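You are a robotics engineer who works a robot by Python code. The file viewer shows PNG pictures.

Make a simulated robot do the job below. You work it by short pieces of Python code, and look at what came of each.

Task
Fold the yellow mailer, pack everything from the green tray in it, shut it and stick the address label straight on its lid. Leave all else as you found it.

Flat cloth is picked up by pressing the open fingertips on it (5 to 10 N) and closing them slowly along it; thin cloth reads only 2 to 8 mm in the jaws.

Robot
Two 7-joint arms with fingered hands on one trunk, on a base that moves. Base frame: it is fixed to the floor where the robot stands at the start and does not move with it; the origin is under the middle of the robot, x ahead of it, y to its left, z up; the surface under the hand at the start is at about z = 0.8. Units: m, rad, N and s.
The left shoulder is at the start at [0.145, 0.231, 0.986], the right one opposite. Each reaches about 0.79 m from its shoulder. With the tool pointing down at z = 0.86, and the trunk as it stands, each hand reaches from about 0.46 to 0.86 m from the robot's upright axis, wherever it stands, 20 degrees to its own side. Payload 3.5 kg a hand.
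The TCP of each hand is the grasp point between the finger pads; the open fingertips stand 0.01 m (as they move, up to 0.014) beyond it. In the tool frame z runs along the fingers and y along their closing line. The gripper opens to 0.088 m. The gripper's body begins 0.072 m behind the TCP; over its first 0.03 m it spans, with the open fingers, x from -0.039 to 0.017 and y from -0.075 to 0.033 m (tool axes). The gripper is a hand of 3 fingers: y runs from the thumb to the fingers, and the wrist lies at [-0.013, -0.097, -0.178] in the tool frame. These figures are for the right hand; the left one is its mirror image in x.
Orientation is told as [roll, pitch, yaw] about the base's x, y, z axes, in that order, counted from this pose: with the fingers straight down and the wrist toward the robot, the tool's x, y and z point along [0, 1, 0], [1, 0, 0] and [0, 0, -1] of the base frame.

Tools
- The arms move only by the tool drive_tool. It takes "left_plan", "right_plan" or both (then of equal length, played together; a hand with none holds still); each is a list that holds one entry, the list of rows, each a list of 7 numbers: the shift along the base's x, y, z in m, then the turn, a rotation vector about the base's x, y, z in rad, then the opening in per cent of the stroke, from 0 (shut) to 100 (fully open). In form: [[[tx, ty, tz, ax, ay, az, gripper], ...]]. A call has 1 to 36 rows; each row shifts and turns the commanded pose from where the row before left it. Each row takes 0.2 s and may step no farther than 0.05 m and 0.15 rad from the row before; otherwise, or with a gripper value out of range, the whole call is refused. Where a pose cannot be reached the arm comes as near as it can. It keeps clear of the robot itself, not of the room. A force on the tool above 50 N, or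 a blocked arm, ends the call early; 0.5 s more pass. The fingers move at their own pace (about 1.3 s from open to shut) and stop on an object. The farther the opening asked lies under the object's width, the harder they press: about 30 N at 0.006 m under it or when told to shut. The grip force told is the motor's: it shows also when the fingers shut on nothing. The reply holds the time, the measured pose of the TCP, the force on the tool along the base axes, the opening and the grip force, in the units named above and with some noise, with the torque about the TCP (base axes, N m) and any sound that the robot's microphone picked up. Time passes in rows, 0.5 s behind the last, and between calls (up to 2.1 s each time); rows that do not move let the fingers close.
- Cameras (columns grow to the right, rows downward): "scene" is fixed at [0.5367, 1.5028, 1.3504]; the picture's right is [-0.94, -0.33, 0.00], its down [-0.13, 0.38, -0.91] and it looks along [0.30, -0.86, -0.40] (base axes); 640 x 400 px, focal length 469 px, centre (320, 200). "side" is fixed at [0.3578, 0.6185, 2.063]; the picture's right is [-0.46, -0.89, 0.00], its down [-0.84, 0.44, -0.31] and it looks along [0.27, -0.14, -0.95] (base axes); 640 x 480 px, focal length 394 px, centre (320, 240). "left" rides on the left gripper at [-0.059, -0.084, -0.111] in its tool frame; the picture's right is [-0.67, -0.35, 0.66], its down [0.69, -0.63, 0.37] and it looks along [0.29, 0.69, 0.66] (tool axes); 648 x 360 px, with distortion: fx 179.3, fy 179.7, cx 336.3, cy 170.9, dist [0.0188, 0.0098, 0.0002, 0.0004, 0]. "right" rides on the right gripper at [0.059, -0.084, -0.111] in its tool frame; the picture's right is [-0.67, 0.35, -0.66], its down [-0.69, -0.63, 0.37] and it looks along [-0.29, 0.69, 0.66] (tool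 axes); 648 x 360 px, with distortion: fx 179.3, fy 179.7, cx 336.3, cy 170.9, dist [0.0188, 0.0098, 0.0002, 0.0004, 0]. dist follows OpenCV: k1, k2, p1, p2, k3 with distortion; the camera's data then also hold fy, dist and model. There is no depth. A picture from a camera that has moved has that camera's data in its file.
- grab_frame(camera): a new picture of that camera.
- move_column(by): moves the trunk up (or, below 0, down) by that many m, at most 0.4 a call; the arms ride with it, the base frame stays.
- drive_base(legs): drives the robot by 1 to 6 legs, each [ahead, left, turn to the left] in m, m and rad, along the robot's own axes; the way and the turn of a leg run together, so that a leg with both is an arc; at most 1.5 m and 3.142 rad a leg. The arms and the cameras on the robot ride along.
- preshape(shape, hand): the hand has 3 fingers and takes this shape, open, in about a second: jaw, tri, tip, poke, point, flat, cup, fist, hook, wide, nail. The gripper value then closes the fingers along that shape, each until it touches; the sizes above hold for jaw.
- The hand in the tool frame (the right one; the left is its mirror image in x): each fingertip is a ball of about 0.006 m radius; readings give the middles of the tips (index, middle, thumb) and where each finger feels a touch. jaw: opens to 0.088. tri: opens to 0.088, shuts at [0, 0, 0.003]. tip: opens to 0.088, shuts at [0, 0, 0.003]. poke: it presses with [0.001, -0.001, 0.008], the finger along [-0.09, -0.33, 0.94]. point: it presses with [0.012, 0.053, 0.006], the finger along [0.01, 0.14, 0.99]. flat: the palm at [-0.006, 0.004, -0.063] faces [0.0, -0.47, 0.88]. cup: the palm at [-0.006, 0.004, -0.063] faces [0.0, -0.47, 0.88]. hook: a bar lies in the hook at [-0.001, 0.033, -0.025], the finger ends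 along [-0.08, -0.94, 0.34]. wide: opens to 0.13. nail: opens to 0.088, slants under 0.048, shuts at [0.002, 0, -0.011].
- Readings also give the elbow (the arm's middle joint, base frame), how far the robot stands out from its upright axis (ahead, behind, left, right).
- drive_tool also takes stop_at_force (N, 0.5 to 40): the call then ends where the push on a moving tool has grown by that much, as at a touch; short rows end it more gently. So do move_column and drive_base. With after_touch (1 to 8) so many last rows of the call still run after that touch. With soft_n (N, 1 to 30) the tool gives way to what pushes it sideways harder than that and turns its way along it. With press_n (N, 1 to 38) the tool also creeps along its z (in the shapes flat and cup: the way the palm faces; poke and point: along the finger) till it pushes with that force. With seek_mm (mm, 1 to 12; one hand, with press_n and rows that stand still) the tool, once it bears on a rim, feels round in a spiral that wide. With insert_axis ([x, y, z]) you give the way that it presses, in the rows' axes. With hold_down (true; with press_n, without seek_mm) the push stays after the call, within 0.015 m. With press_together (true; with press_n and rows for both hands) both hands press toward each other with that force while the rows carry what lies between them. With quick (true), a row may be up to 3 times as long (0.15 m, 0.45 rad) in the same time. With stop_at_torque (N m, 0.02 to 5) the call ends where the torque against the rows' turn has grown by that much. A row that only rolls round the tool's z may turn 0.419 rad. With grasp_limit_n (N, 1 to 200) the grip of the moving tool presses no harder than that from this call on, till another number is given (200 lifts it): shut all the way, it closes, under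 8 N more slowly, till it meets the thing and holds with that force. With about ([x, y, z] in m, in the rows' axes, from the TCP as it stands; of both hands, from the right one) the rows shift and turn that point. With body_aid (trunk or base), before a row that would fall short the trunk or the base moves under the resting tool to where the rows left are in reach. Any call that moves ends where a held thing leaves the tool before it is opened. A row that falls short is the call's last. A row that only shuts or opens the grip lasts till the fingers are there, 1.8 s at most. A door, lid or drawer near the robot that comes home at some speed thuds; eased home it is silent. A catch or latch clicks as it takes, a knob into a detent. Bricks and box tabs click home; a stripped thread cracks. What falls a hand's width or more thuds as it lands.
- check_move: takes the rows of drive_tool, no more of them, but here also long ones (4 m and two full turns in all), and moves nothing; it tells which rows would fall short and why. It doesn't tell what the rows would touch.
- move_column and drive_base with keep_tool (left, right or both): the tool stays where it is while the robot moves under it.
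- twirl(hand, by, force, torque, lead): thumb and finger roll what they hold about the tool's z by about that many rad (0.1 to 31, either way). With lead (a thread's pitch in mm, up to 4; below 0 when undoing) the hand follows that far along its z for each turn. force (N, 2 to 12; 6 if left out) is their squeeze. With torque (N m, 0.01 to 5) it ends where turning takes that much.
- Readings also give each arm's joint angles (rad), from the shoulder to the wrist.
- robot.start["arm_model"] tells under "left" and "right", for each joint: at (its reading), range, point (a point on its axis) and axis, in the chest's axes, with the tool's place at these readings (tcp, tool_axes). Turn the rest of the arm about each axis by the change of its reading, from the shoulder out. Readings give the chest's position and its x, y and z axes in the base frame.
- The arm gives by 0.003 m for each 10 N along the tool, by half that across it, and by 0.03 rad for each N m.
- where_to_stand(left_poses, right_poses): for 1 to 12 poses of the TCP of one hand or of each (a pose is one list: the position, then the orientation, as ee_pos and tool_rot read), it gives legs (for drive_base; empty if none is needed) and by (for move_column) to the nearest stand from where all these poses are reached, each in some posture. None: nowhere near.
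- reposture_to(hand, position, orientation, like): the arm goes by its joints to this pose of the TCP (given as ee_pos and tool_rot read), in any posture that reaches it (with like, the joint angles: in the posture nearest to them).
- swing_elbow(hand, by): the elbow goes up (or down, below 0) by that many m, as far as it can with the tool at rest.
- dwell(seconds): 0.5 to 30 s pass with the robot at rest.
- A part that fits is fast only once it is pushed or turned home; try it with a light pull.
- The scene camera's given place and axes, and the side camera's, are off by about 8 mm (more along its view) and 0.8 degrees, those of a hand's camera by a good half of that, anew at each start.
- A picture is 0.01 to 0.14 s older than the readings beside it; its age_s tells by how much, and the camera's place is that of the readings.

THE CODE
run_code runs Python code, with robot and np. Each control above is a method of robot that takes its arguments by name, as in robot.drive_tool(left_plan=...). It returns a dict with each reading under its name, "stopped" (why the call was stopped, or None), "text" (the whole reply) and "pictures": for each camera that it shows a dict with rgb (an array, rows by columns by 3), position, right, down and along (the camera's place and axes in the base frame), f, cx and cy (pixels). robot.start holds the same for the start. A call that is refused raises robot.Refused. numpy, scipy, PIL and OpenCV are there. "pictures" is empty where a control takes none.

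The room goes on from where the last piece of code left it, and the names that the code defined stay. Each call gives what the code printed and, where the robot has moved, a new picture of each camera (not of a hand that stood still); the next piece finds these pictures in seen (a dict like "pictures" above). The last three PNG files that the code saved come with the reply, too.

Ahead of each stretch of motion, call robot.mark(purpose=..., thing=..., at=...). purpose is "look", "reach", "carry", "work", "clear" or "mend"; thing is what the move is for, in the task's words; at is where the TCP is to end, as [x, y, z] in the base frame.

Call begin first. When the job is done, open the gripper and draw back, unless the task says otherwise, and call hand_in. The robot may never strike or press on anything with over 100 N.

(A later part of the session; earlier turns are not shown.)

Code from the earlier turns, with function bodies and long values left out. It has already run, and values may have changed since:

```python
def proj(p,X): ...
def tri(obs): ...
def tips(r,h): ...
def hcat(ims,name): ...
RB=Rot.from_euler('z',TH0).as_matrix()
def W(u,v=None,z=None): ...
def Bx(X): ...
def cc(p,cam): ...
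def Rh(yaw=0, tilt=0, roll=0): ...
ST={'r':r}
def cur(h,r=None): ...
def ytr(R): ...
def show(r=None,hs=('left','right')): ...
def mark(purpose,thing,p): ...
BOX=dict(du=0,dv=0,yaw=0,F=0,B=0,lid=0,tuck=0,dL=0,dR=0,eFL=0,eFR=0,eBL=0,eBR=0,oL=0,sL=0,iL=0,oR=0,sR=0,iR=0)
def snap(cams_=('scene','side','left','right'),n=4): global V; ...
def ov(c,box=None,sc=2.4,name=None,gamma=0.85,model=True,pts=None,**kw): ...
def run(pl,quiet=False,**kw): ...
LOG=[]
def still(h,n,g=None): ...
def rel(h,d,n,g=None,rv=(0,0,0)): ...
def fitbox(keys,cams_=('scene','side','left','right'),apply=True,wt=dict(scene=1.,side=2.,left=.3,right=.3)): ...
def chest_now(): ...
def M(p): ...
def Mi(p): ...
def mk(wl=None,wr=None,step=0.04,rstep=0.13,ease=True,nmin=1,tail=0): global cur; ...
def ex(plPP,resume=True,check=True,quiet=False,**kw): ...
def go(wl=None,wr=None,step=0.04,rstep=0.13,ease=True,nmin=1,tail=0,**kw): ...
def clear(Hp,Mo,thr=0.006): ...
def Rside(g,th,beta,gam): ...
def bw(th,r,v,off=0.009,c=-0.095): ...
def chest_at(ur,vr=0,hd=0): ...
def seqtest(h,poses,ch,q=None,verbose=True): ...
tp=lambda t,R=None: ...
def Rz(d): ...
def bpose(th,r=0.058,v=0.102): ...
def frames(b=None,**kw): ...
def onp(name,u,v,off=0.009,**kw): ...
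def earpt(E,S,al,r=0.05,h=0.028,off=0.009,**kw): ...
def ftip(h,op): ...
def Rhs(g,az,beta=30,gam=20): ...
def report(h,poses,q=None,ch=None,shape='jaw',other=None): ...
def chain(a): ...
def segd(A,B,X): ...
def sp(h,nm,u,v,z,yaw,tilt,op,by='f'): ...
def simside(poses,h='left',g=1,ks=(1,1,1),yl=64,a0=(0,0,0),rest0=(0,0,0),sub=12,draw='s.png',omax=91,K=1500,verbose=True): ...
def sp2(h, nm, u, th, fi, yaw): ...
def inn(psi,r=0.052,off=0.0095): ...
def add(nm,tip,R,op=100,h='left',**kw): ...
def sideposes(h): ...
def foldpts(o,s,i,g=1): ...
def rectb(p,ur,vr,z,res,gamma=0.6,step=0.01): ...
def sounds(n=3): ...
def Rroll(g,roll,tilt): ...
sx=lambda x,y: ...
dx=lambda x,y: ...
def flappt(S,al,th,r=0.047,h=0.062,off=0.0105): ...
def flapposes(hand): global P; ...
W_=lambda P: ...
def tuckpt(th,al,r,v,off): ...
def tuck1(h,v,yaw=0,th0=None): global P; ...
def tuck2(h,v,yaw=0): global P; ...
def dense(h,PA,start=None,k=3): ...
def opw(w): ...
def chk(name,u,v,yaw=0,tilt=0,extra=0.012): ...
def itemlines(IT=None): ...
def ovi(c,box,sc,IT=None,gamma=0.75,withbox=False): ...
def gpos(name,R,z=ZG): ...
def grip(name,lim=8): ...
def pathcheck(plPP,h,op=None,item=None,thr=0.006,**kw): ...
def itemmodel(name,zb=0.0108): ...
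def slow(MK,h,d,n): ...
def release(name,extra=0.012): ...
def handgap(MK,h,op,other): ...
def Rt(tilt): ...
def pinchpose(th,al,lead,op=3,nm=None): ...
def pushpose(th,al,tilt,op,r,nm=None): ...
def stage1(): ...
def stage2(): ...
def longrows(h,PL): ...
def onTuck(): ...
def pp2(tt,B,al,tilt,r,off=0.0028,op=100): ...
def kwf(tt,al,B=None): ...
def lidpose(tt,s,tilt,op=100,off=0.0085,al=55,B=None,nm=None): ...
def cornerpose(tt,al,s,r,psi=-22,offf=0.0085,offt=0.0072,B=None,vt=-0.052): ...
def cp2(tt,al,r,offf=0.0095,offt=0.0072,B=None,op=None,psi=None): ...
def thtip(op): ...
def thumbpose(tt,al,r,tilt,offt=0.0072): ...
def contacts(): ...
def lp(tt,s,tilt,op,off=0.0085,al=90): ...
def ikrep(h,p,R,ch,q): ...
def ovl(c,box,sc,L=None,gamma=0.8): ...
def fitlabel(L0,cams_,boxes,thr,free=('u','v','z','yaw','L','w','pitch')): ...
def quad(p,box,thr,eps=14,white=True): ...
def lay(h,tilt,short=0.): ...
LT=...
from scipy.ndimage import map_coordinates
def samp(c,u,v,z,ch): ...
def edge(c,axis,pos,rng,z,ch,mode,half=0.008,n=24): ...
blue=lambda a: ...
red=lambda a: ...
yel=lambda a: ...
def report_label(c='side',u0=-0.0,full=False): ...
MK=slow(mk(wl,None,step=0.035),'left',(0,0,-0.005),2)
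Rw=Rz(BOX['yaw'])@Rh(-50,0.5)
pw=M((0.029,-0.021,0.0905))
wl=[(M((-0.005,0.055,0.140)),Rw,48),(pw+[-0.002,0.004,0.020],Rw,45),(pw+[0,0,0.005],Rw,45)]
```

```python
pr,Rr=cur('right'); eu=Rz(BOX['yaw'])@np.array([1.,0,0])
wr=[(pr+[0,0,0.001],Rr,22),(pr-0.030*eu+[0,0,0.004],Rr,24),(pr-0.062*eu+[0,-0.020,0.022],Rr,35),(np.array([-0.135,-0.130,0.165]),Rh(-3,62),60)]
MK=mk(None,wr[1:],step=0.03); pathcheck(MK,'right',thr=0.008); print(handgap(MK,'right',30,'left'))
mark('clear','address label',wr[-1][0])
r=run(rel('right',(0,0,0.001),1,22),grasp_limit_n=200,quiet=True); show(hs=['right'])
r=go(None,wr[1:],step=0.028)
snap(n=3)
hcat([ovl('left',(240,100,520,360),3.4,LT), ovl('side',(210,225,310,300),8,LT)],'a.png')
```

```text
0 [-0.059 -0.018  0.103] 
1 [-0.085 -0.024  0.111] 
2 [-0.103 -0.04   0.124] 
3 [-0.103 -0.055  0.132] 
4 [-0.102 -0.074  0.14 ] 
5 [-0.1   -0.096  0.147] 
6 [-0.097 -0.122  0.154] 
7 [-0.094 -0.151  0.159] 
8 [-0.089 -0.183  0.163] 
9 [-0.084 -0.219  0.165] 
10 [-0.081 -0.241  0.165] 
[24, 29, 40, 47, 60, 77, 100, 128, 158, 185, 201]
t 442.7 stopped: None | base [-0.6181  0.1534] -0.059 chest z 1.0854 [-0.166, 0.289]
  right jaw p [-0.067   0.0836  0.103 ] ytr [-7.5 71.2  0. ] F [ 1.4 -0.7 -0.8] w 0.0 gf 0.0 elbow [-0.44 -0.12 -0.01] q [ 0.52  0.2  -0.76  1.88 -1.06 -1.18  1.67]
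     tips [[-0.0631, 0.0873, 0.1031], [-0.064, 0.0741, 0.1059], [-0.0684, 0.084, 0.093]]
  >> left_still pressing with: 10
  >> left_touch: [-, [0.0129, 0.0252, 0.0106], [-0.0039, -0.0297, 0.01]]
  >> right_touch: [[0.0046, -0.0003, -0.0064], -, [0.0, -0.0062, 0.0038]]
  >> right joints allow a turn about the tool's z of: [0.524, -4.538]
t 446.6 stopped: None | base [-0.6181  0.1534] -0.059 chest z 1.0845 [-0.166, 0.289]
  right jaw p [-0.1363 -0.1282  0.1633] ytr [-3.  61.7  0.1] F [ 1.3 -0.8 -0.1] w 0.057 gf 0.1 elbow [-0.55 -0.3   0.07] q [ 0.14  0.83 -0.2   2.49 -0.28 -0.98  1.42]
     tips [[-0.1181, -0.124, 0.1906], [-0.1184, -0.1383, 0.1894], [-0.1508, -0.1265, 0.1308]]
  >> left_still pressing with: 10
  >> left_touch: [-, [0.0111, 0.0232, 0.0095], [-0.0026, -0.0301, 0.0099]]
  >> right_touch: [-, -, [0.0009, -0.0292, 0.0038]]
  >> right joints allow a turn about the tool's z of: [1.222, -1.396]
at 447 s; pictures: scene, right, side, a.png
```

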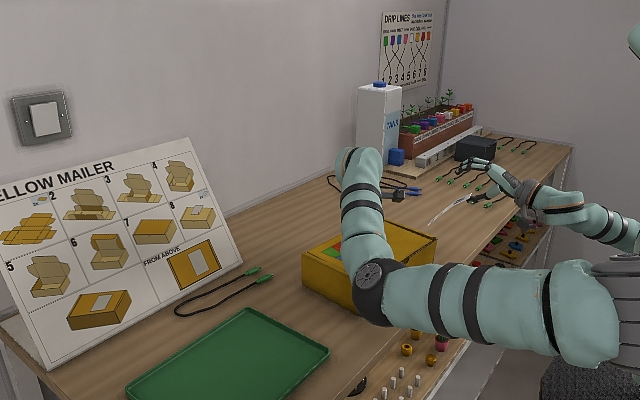

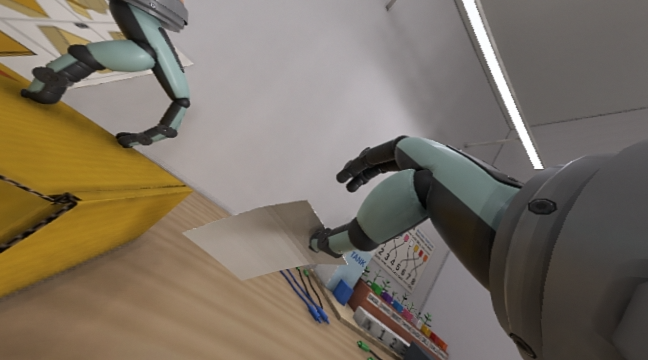

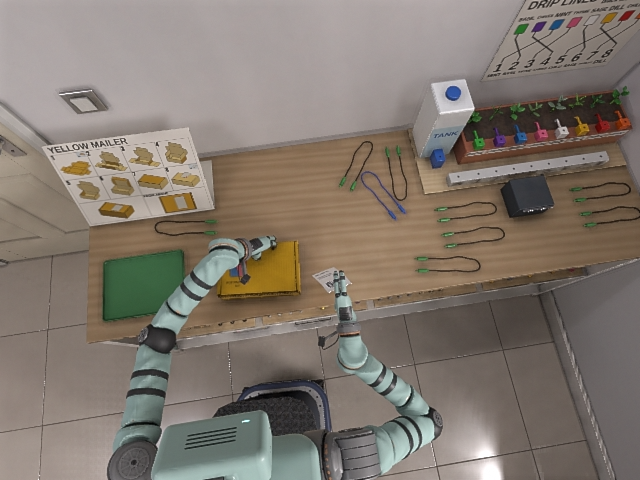

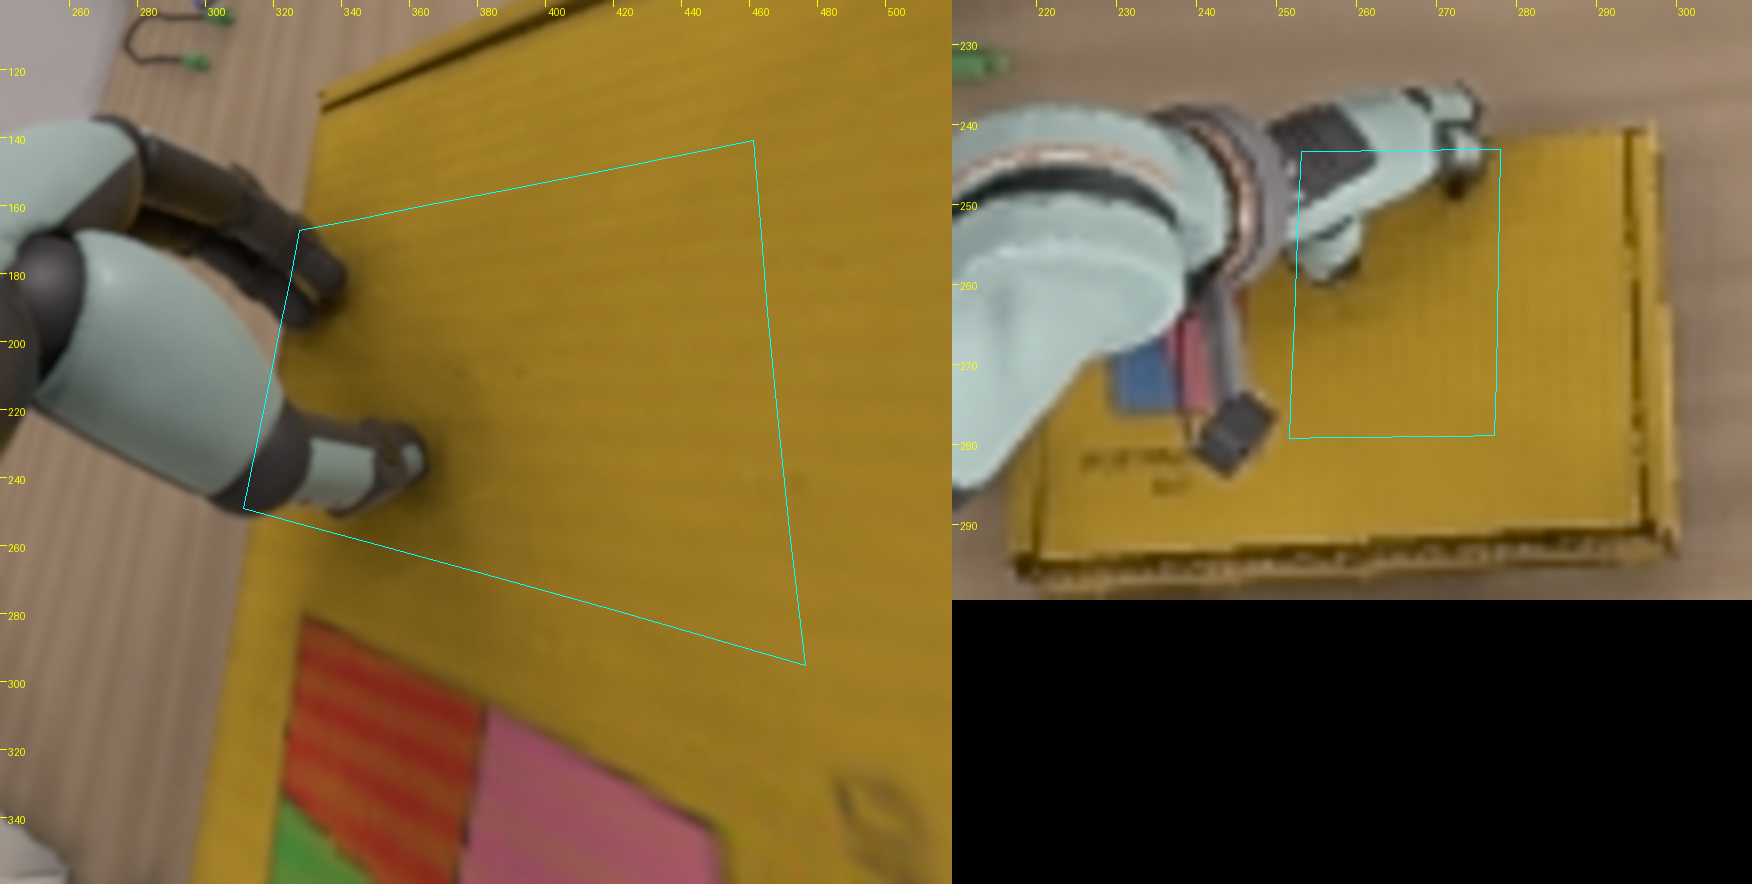

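```python
snap(n=5)
ov('right',(170,170,400,300),6,'a.png',model=False)
hcat([ov('side',(300,255,365,315),11,model=False), ov('scene',(420,150,520,240),8,model=False)],'b.png')
ov('right',(290,205,360,275),13,'c.png',model=False)
for r in LOG[-3:]:
    print({k:r[k] for k in r if k.startswith('right_') and k.split('_',1)[1] in('fingertips','touch','contact_force','gripper_width','finger_force')},r['stopped'], r.get('heard'))
print(LOG[-1]['text'])
```

```text
{'right_contact_force': [2.3, 0.0, -2.8], 'right_gripper_width': 0.0, 'right_finger_force': 17.8, 'right_fingertips': [[0.0043, 0.0006, 0.0029], [-0.0082, 0.0033, 0.0032], [0.0, -0.005, 0.0018]], 'right_touch': [[0.004, -0.0019, 0.0019], [-0.0084, -0.0015, 0.0022], [0.0009, -0.0018, 0.0028]]} None None
{'right_contact_force': [1.1, -1.1, -0.8], 'right_gripper_width': 0.0, 'right_finger_force': 0.0, 'right_fingertips': [[0.0041, 0.0012, 0.0032], [-0.0091, 0.0041, 0.0031], [0.0002, -0.0099, 0.0019]], 'right_touch': [[0.0046, -0.0003, -0.0064], None, [0.0, -0.0062, 0.0038]]} None None
{'right_contact_force': [1.0, -1.2, -0.1], 'right_gripper_width': 0.057, 'right_finger_force': 0.1, 'right_fingertips': [[0.0051, 0.0326, 0.0029], [-0.0092, 0.0317, 0.0038], [0.0009, -0.0355, 0.0026]], 'right_touch': [None, None, [0.0009, -0.0292, 0.0038]]} None None
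time_s: 446.6
left_ee_pos: [0.7415, 0.6148, 0.8857]
left_tool_rot: [0.003, -0.016, -1.337]
left_contact_force: [-0.5, 2.1, 10.4]
left_still pressing with: 10
left_wrist_torque: [-0.15, -0.15, 0.06]
left_gripper_width: 0.039
left_finger_force: 0.0
left_shape: jaw
left_fingertips: [[-0.0066, 0.0266, 0.0028], [0.0082, 0.0255, 0.003], [0.0002, -0.0274, 0.0027]]
left_touch: [-, [0.0111, 0.0232, 0.0095], [-0.0026, -0.0301, 0.0099]]
left_joint angles: [1.36, 0.326, -0.649, 1.213, 1.419, -1.489, 0.356]
left_elbow: [0.6215, 0.9716, 0.9833]
right_ee_pos: [0.5457, 0.4696, 0.9633]
right_tool_rot: [0.003, -1.076, -0.376]
right_contact_force: [1.0, -1.2, -0.1]
right_wrist_torque: [0.02, 0.01, -0.03]
right_gripper_width: 0.057
right_finger_force: 0.1
right_shape: jaw
right_fingertips: [[0.0051, 0.0326, 0.0029], [-0.0092, 0.0317, 0.0038], [0.0009, -0.0355, 0.0026]]
right_touch: [-, -, [0.0009, -0.0292, 0.0038]]
right_joint angles: [0.14, 0.826, -0.197, 2.489, -0.276, -0.984, 1.415]
right_elbow: [0.0998, 0.4322, 0.8659]
right joints allow a turn about the tool's z of: [1.222, -1.396]
trunk travel left (down, up): [-0.166, 0.289]
robot x, y, heading: [0.1774, 0.8888, -0.38]
stands out: [0.668, 0.255, 0.314, 0.531]
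chest position: [0.2142, 0.8748, 1.0845]
chest axes: [[0.906, -0.3625, -0.2188], [0.3716, 0.9284, 0.0006], [0.2029, -0.0818, 0.9758]]
at 447 s; pictures: a.png, b.png, c.png
```

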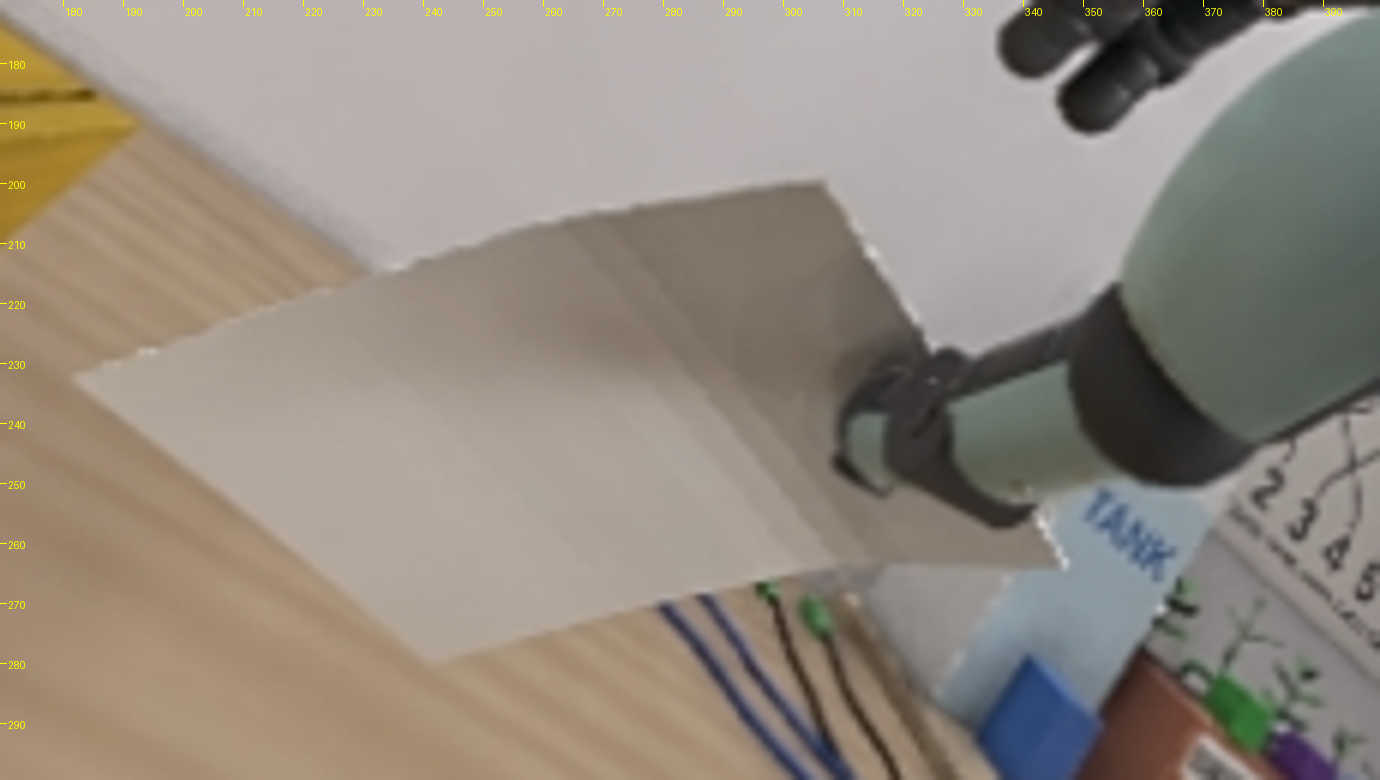

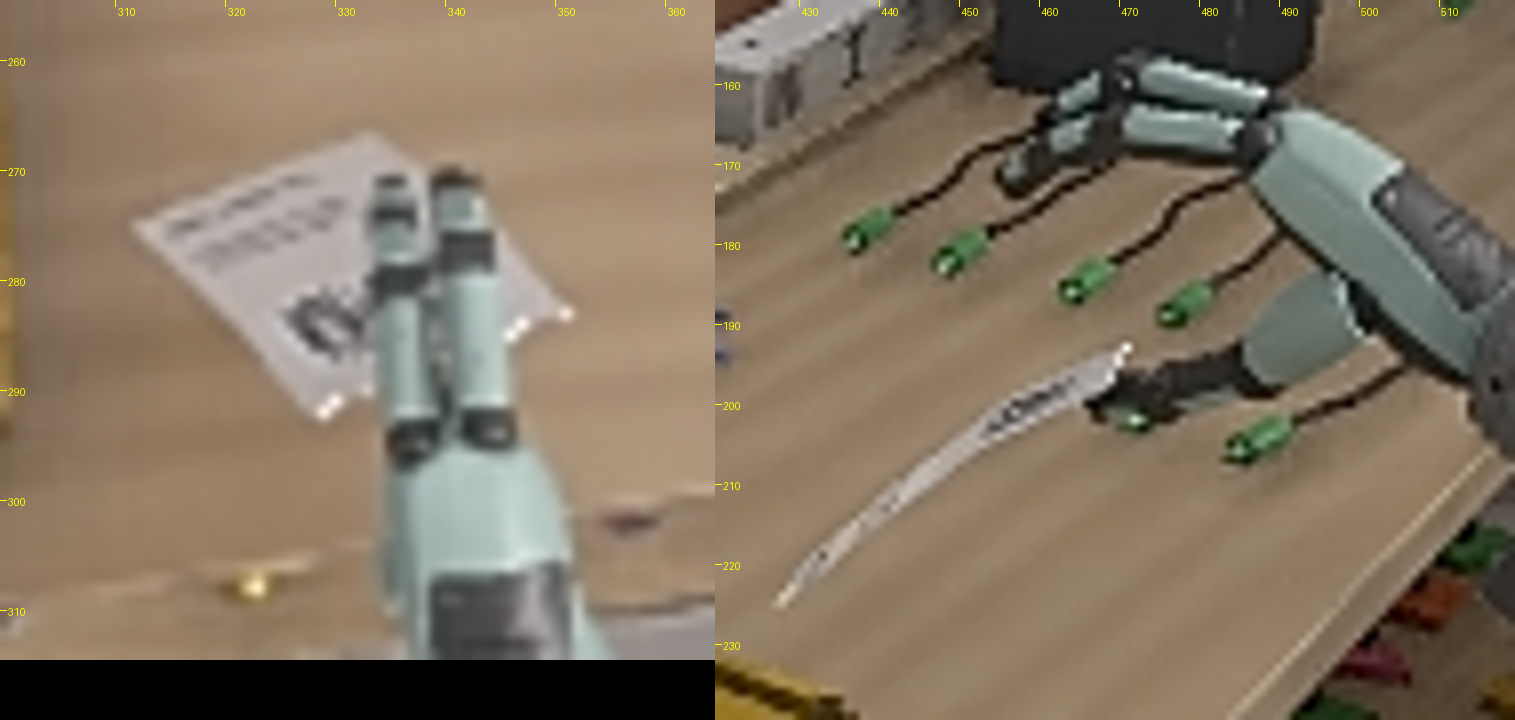

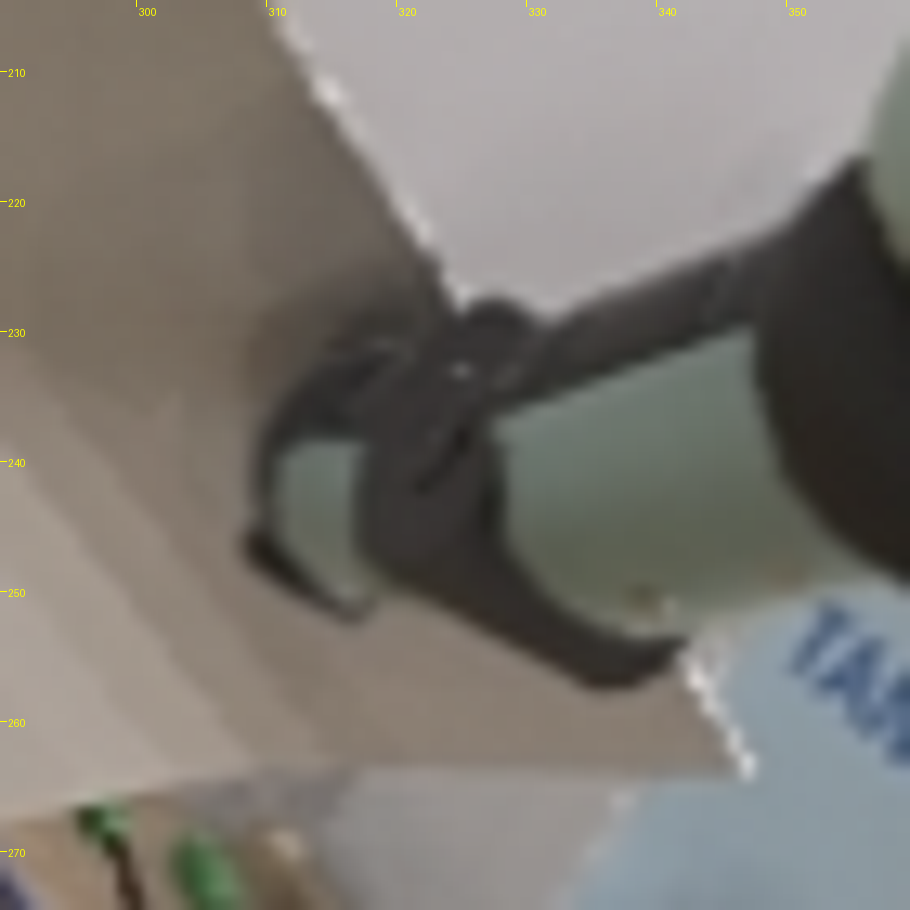

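```python
import inspect
snap()
fitbox(['du','dv','yaw'])
show()
print(ST['r']['text'])
a=ov('side',(250,180,450,380),4,None,model=True)
b=ov('scene',(180,80,440,280),4,None,model=False)
hcat([a,b],'a.png')
ov('right',None,2,'b.png',model=False)
ov('left',None,2,'c.png',model=False)
```

```text
fit {'du': -0.0394, 'dv': 0.1012, 'yaw': -5.7988} cost 7793 -> 3669
t 446.6 stopped: None | base [-0.6181  0.1534] -0.059 chest z 1.0845 [-0.166, 0.289]
  left jaw p [0.0037 0.0714 0.0857] ytr [-58.2   0.9   0.2] F [-1.1  1.8 10.4] w 0.039 gf 0.0 elbow [-0.22  0.37  0.18] q [ 1.36  0.33 -0.65  1.21  1.42 -1.49  0.36]
     tips [[0.0121, 0.0453, 0.0833], [0.0241, 0.054, 0.0831], [-0.0106, 0.0948, 0.0826]]
  right jaw p [-0.1363 -0.1282  0.1633] ytr [-3.  61.7  0.1] F [ 1.3 -0.8 -0.1] w 0.057 gf 0.1 elbow [-0.55 -0.3   0.07] q [ 0.14  0.83 -0.2   2.49 -0.28 -0.98  1.42]
     tips [[-0.1181, -0.124, 0.1906], [-0.1184, -0.1383, 0.1894], [-0.1508, -0.1265, 0.1308]]
  >> left_still pressing with: 10
  >> left_touch: [-, [0.0111, 0.0232, 0.0095], [-0.0026, -0.0301, 0.0099]]
  >> right_touch: [-, -, [0.0009, -0.0292, 0.0038]]
  >> right joints allow a turn about the tool's z of: [1.222, -1.396]
time_s: 446.6
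left_ee_pos: [0.7415, 0.6148, 0.8857]
left_tool_rot: [0.003, -0.016, -1.337]
left_contact_force: [-0.5, 2.1, 10.4]
left_still pressing with: 10
left_wrist_torque: [-0.15, -0.15, 0.06]
left_gripper_width: 0.039
left_finger_force: 0.0
left_shape: jaw
left_fingertips: [[-0.0066, 0.0266, 0.0028], [0.0082, 0.0255, 0.003], [0.0002, -0.0274, 0.0027]]
left_touch: [-, [0.0111, 0.0232, 0.0095], [-0.0026, -0.0301, 0.0099]]
left_joint angles: [1.36, 0.326, -0.649, 1.213, 1.419, -1.489, 0.356]
left_elbow: [0.6215, 0.9716, 0.9833]
right_ee_pos: [0.5457, 0.4696, 0.9633]
right_tool_rot: [0.003, -1.076, -0.376]
right_contact_force: [1.0, -1.2, -0.1]
right_wrist_torque: [0.02, 0.01, -0.03]
right_gripper_width: 0.057
right_finger_force: 0.1
right_shape: jaw
right_fingertips: [[0.0051, 0.0326, 0.0029], [-0.0092, 0.0317, 0.0038], [0.0009, -0.0355, 0.0026]]
right_touch: [-, -, [0.0009, -0.0292, 0.0038]]
right_joint angles: [0.14, 0.826, -0.197, 2.489, -0.276, -0.984, 1.415]
right_elbow: [0.0998, 0.4322, 0.8659]
right joints allow a turn about the tool's z of: [1.222, -1.396]
trunk travel left (down, up): [-0.166, 0.289]
robot x, y, heading: [0.1774, 0.8888, -0.38]
stands out: [0.668, 0.255, 0.314, 0.531]
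chest position: [0.2142, 0.8748, 1.0845]
chest axes: [[0.906, -0.3625, -0.2188], [0.3716, 0.9284, 0.0006], [0.2029, -0.0818, 0.9758]]
at 447 s; pictures: a.png, b.png, c.png
```

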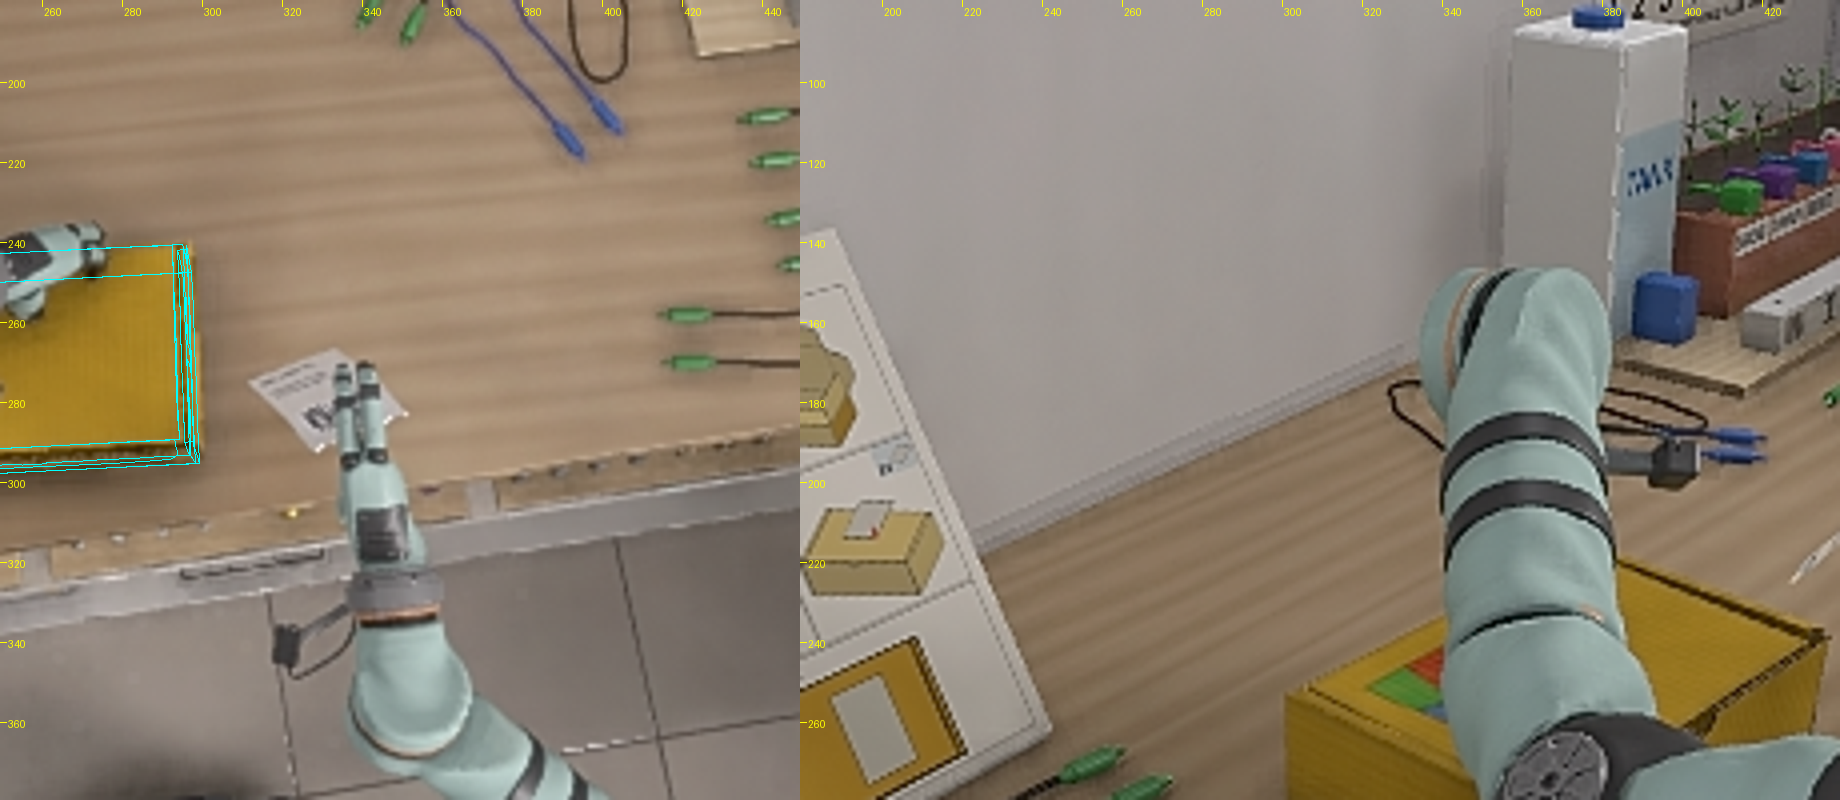

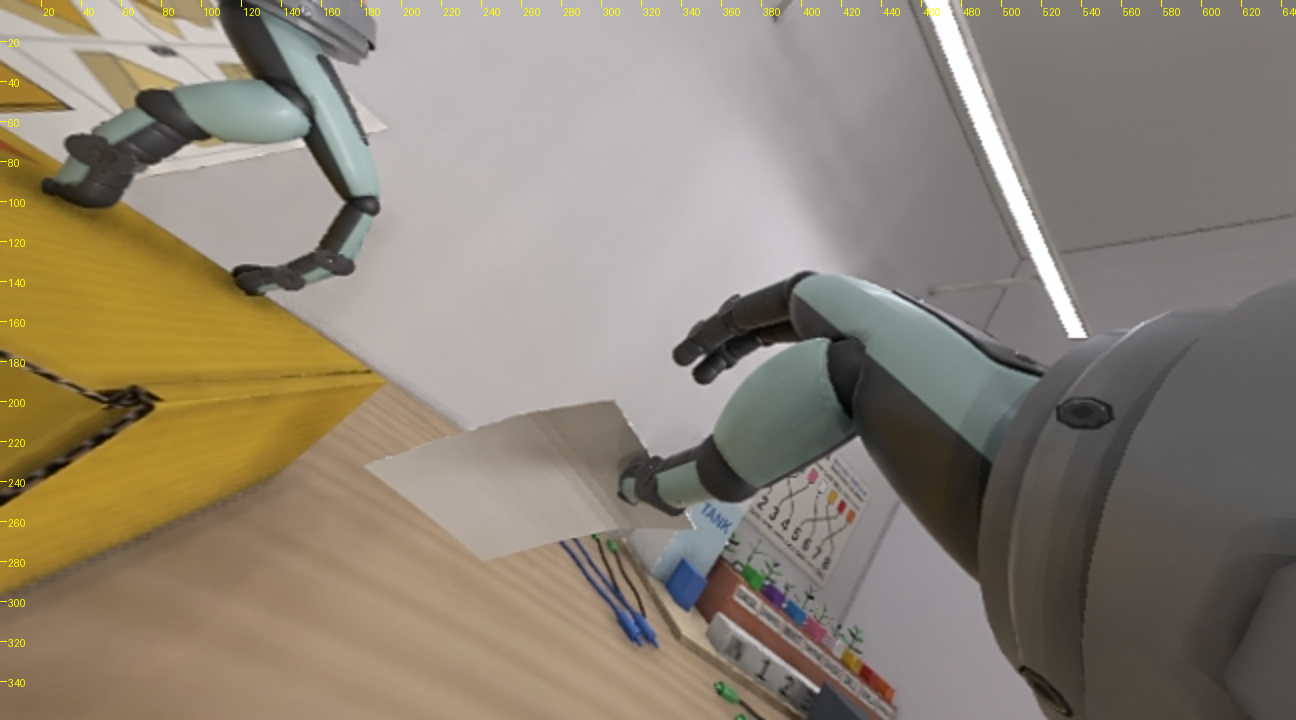

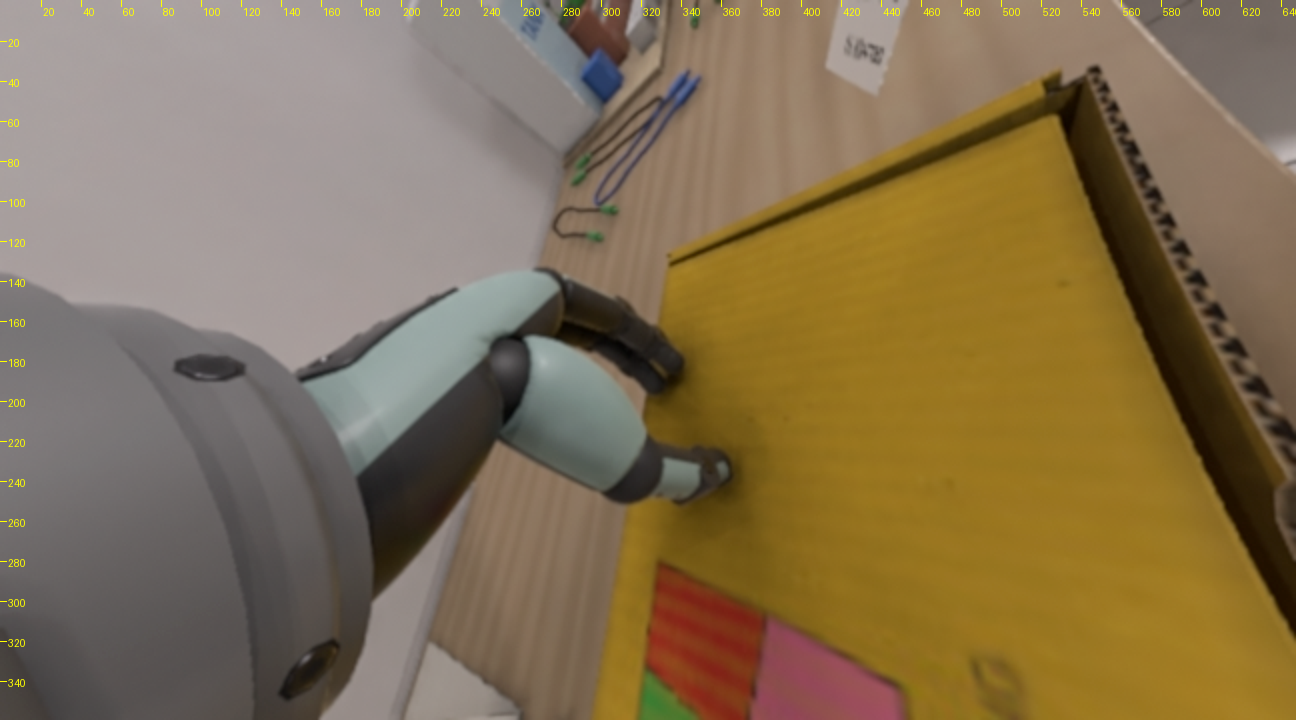

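```python
snap(n=10)
ov('scene',(130,180,250,300),9,'a.png',model=False,gamma=1)
a=ov('right',(160,170,380,300),5,None,model=False,gamma=0.8)
b=ov('side',(300,250,370,310),11,None,model=False,gamma=1)
hcat([a,b],'b.png')
ov('scene',None,2.5,'c.png',model=False)
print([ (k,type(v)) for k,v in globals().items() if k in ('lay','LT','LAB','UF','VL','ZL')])
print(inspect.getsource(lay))
```

```text
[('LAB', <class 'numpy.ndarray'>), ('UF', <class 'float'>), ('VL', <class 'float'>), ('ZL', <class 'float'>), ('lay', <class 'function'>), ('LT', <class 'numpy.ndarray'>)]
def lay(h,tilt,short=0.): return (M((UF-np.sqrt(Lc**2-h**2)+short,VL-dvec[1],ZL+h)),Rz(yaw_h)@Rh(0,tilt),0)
at 447 s; pictures: a.png, b.png, c.png
```

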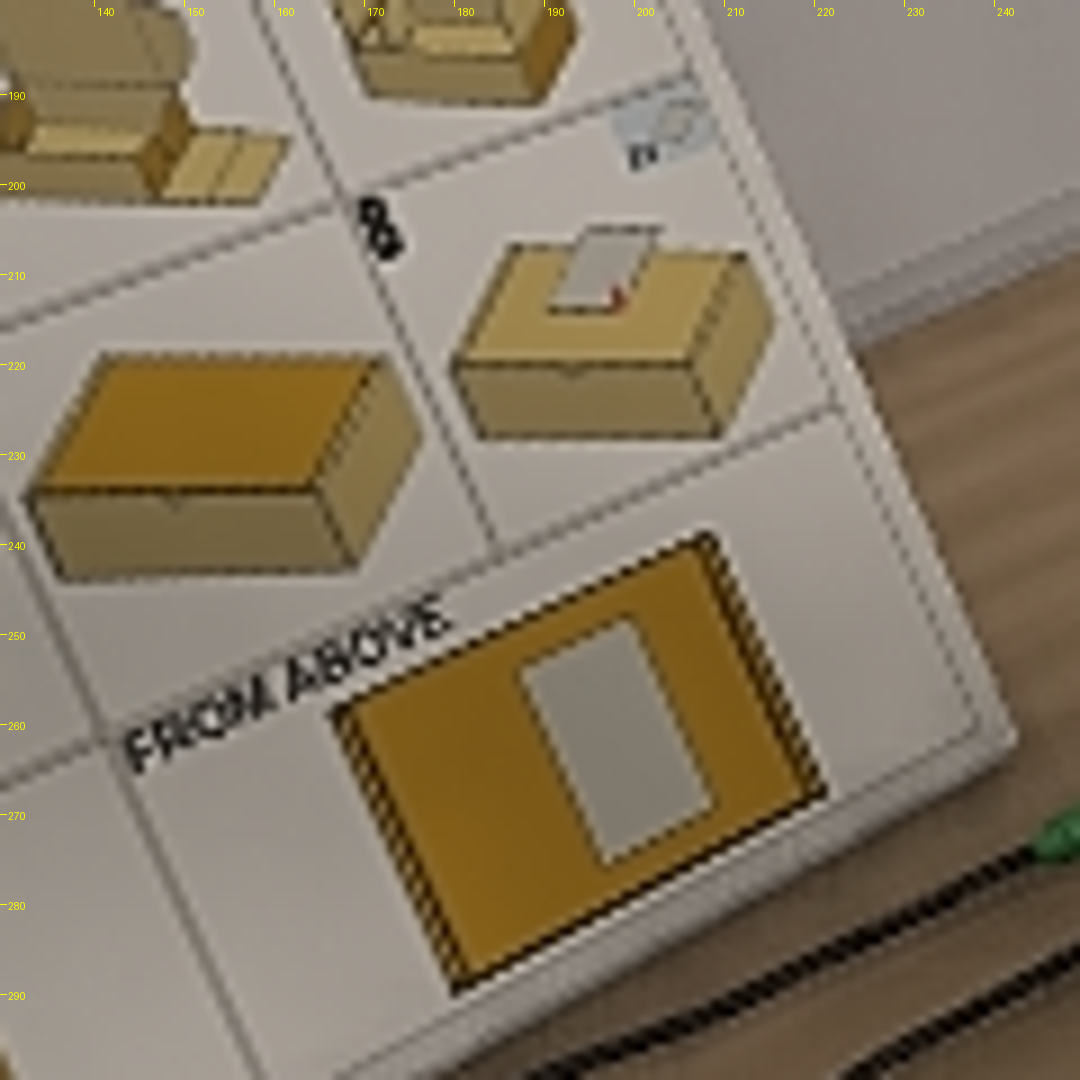

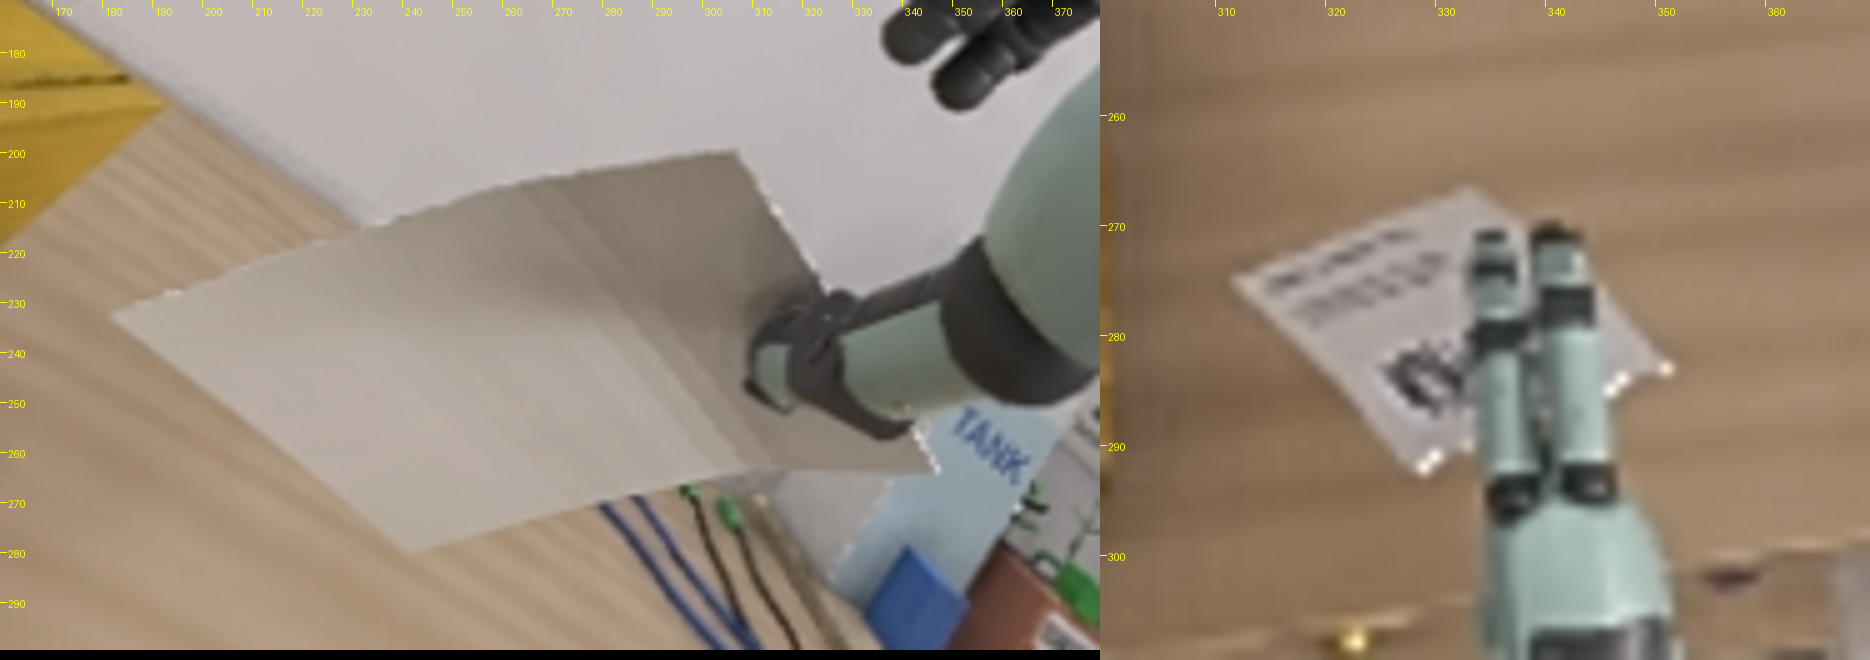

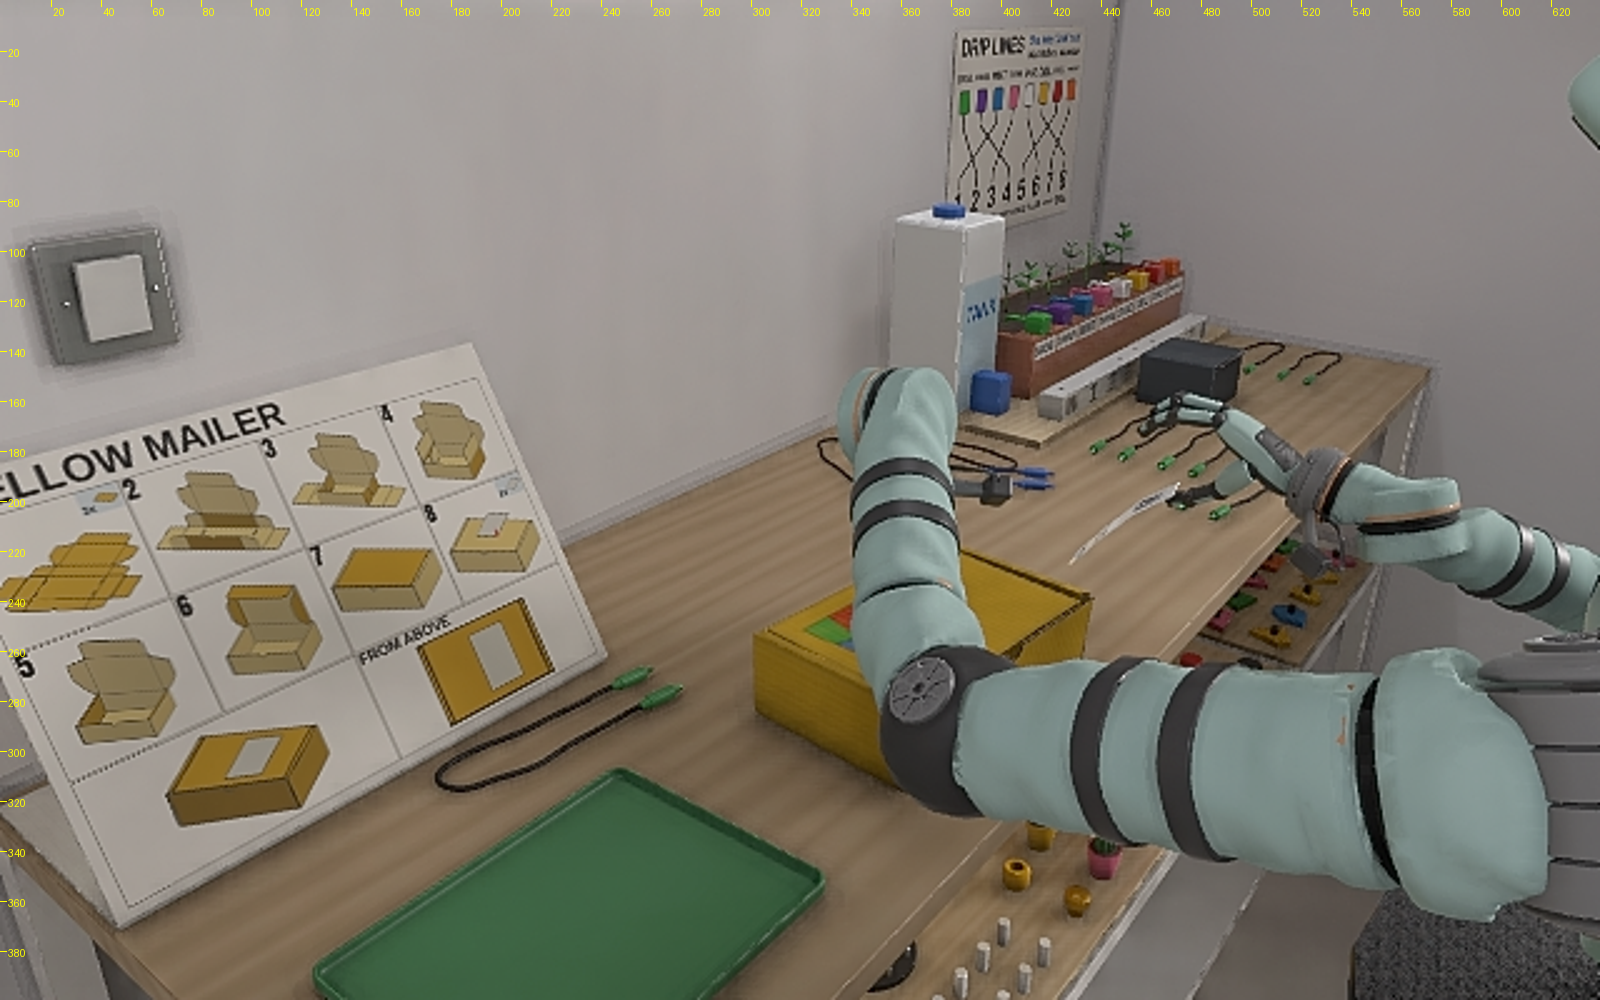

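```python
for r in LOG[-9:]:
    print(r['time_s'],r['stopped'],'| R',cur('right',r)[0],ytr(cur('right',r)[1]).round(0),(np.array(r['right_contact_force'])@RB).round(1),r['right_gripper_width'],r['right_finger_force'],r.get('right_touch'),'| L',cur('left',r)[0],(np.array(r['left_contact_force'])@RB).round(1),r.get('left_touch'))
a=ov('scene',(415,170,505,235),12,None,model=False,gamma=1)
b=ov('left',(400,0,470,60),12,None,model=False,gamma=1)
hcat([a,b],'a.png')
ov('right',(290,200,370,280),13,'b.png',model=False,gamma=0.6)
pr,ps,pl_,pc=[cc(V[c],c) for c in ('right','side','left','scene')]
for n,a,b in [('farL',(181.5,232.5),(311.5,275)),('farR',(241,280),(333.3,266.3)),('nearL',(306.7,199.5),(329,292.5)),('nearR',(347.3,264),(351.5,283))]:
    X,e=tri([(pr,a),(ps,b)]); print(n,Bx(X),np.round(e,4))
print(Bx(tips(ST['r'],'right')))
```

```text
424.2 None | R [-0.0001 -0.8095  0.0783] [-0. 66. -0.] [ 0.8 -0.5  1.3] 0.0 3.0 [[0.0049, 0.0001, 0.006], [-0.0099, 0.0004, 0.0057], [0.0002, -0.0062, -0.0061]] | L [-0.1277 -0.3276  0.1596] [ 0.4 -1.2 -0.1] None
424.7 None | R [-0.0005 -0.8087  0.0785] [-0. 66. -0.] [ 2.2 -0.6  4.7] 0.0 18.5 [[0.0071, 0.0004, 0.005], [-0.0066, 0.0014, 0.0076], [0.0009, -0.003, -0.0018]] | L [-0.1276 -0.3279  0.1596] [-0.8  0.3 -0.3] None
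427.3 None | R [-0.0141 -0.8079  0.118 ] [ 0. 72.  0.] [-1.2 -0.1  1. ] 0.0 17.9 [[0.0054, -0.0015, 0.0026], [-0.0092, -0.0008, 0.002], [0.0002, -0.0014, 0.0012]] | L [-0.1274 -0.3278  0.1595] [-0.  -0.3 -0.3] None
431.8 None | R [-0.0719 -0.4936  0.1538] [-8. 76. -0.] [ 0.9 -0.9  0.1] 0.0 17.9 [[0.0042, -0.0027, 0.0025], [-0.0081, -0.0006, 0.0023], [0.0011, -0.0027, 0.0016]] | L [-0.126  -0.3261  0.1604] [-0.5 -0.4  0.5] None
438.5 None | R [-0.0666  0.0856  0.1014] [-7. 71. -0.] [-0.4  0.1  0. ] 0.0 17.7 [[0.004, -0.0017, 0.0024], [-0.0082, -0.0006, 0.0026], [0.0003, -0.0022, 0.0016]] | L [-0.1218  0.2604  0.1592] [-0.7  0.3  0.5] None
440.7 None | R [-0.0667  0.0836  0.1027] [-7. 71.  0.] [ 0.5  0.5 -0.2] 0.0 17.9 [[0.0036, -0.0015, 0.0016], [-0.008, -0.0009, 0.0018], [0.0006, -0.0021, 0.002]] | L [0.0041 0.0717 0.0893] [-0.6  0.3  1.6] [None, None, [-0.0029, -0.0291, 0.0108]]
442.0 None | R [-0.0666  0.0836  0.1023] [-8. 71. -0.] [ 2.2  0.7 -2.8] 0.0 17.8 [[0.004, -0.0019, 0.0019], [-0.0084, -0.0015, 0.0022], [0.0009, -0.0018, 0.0028]] | L [0.0038 0.0715 0.0861] [-1.6  0.2 11.6] [None, [0.0128, 0.025, 0.0104], [-0.0033, -0.0305, 0.0095]]
442.7 None | R [-0.067   0.0836  0.103 ] [-7. 71.  0.] [ 1.4 -0.7 -0.8] 0.0 0.0 [[0.0046, -0.0003, -0.0064], None, [0.0, -0.0062, 0.0038]] | L [0.0037 0.0716 0.0868] [-0.2 -0.3  8.7] [None, [0.0129, 0.0252, 0.0106], [-0.0039, -0.0297, 0.01]]
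446.6 None | R [-0.1363 -0.1282  0.1633] [-3. 62.  0.] [ 1.3 -0.8 -0.1] 0.057 0.1 [None, None, [0.0009, -0.0292, 0.0038]] | L [0.0037 0.0714 0.0857] [-1.1  1.8 10.4] [None, [0.0111, 0.0232, 0.0095], [-0.0026, -0.0301, 0.0099]]
farL [-0.0871 -0.0604  0.0716] [0.0002 0.0002]
farR [-0.0667 -0.1321  0.0559] [0.0004 0.0004]
nearL [-0.162  -0.0992  0.1494] [0.0015 0.0015]
nearR [-0.1423 -0.1695  0.1343] [0.0004 0.0004]
[[-0.1181 -0.124   0.1906]
 [-0.1184 -0.1383  0.1894]
 [-0.1508 -0.1265  0.1308]]
at 447 s; pictures: a.png, b.png
```

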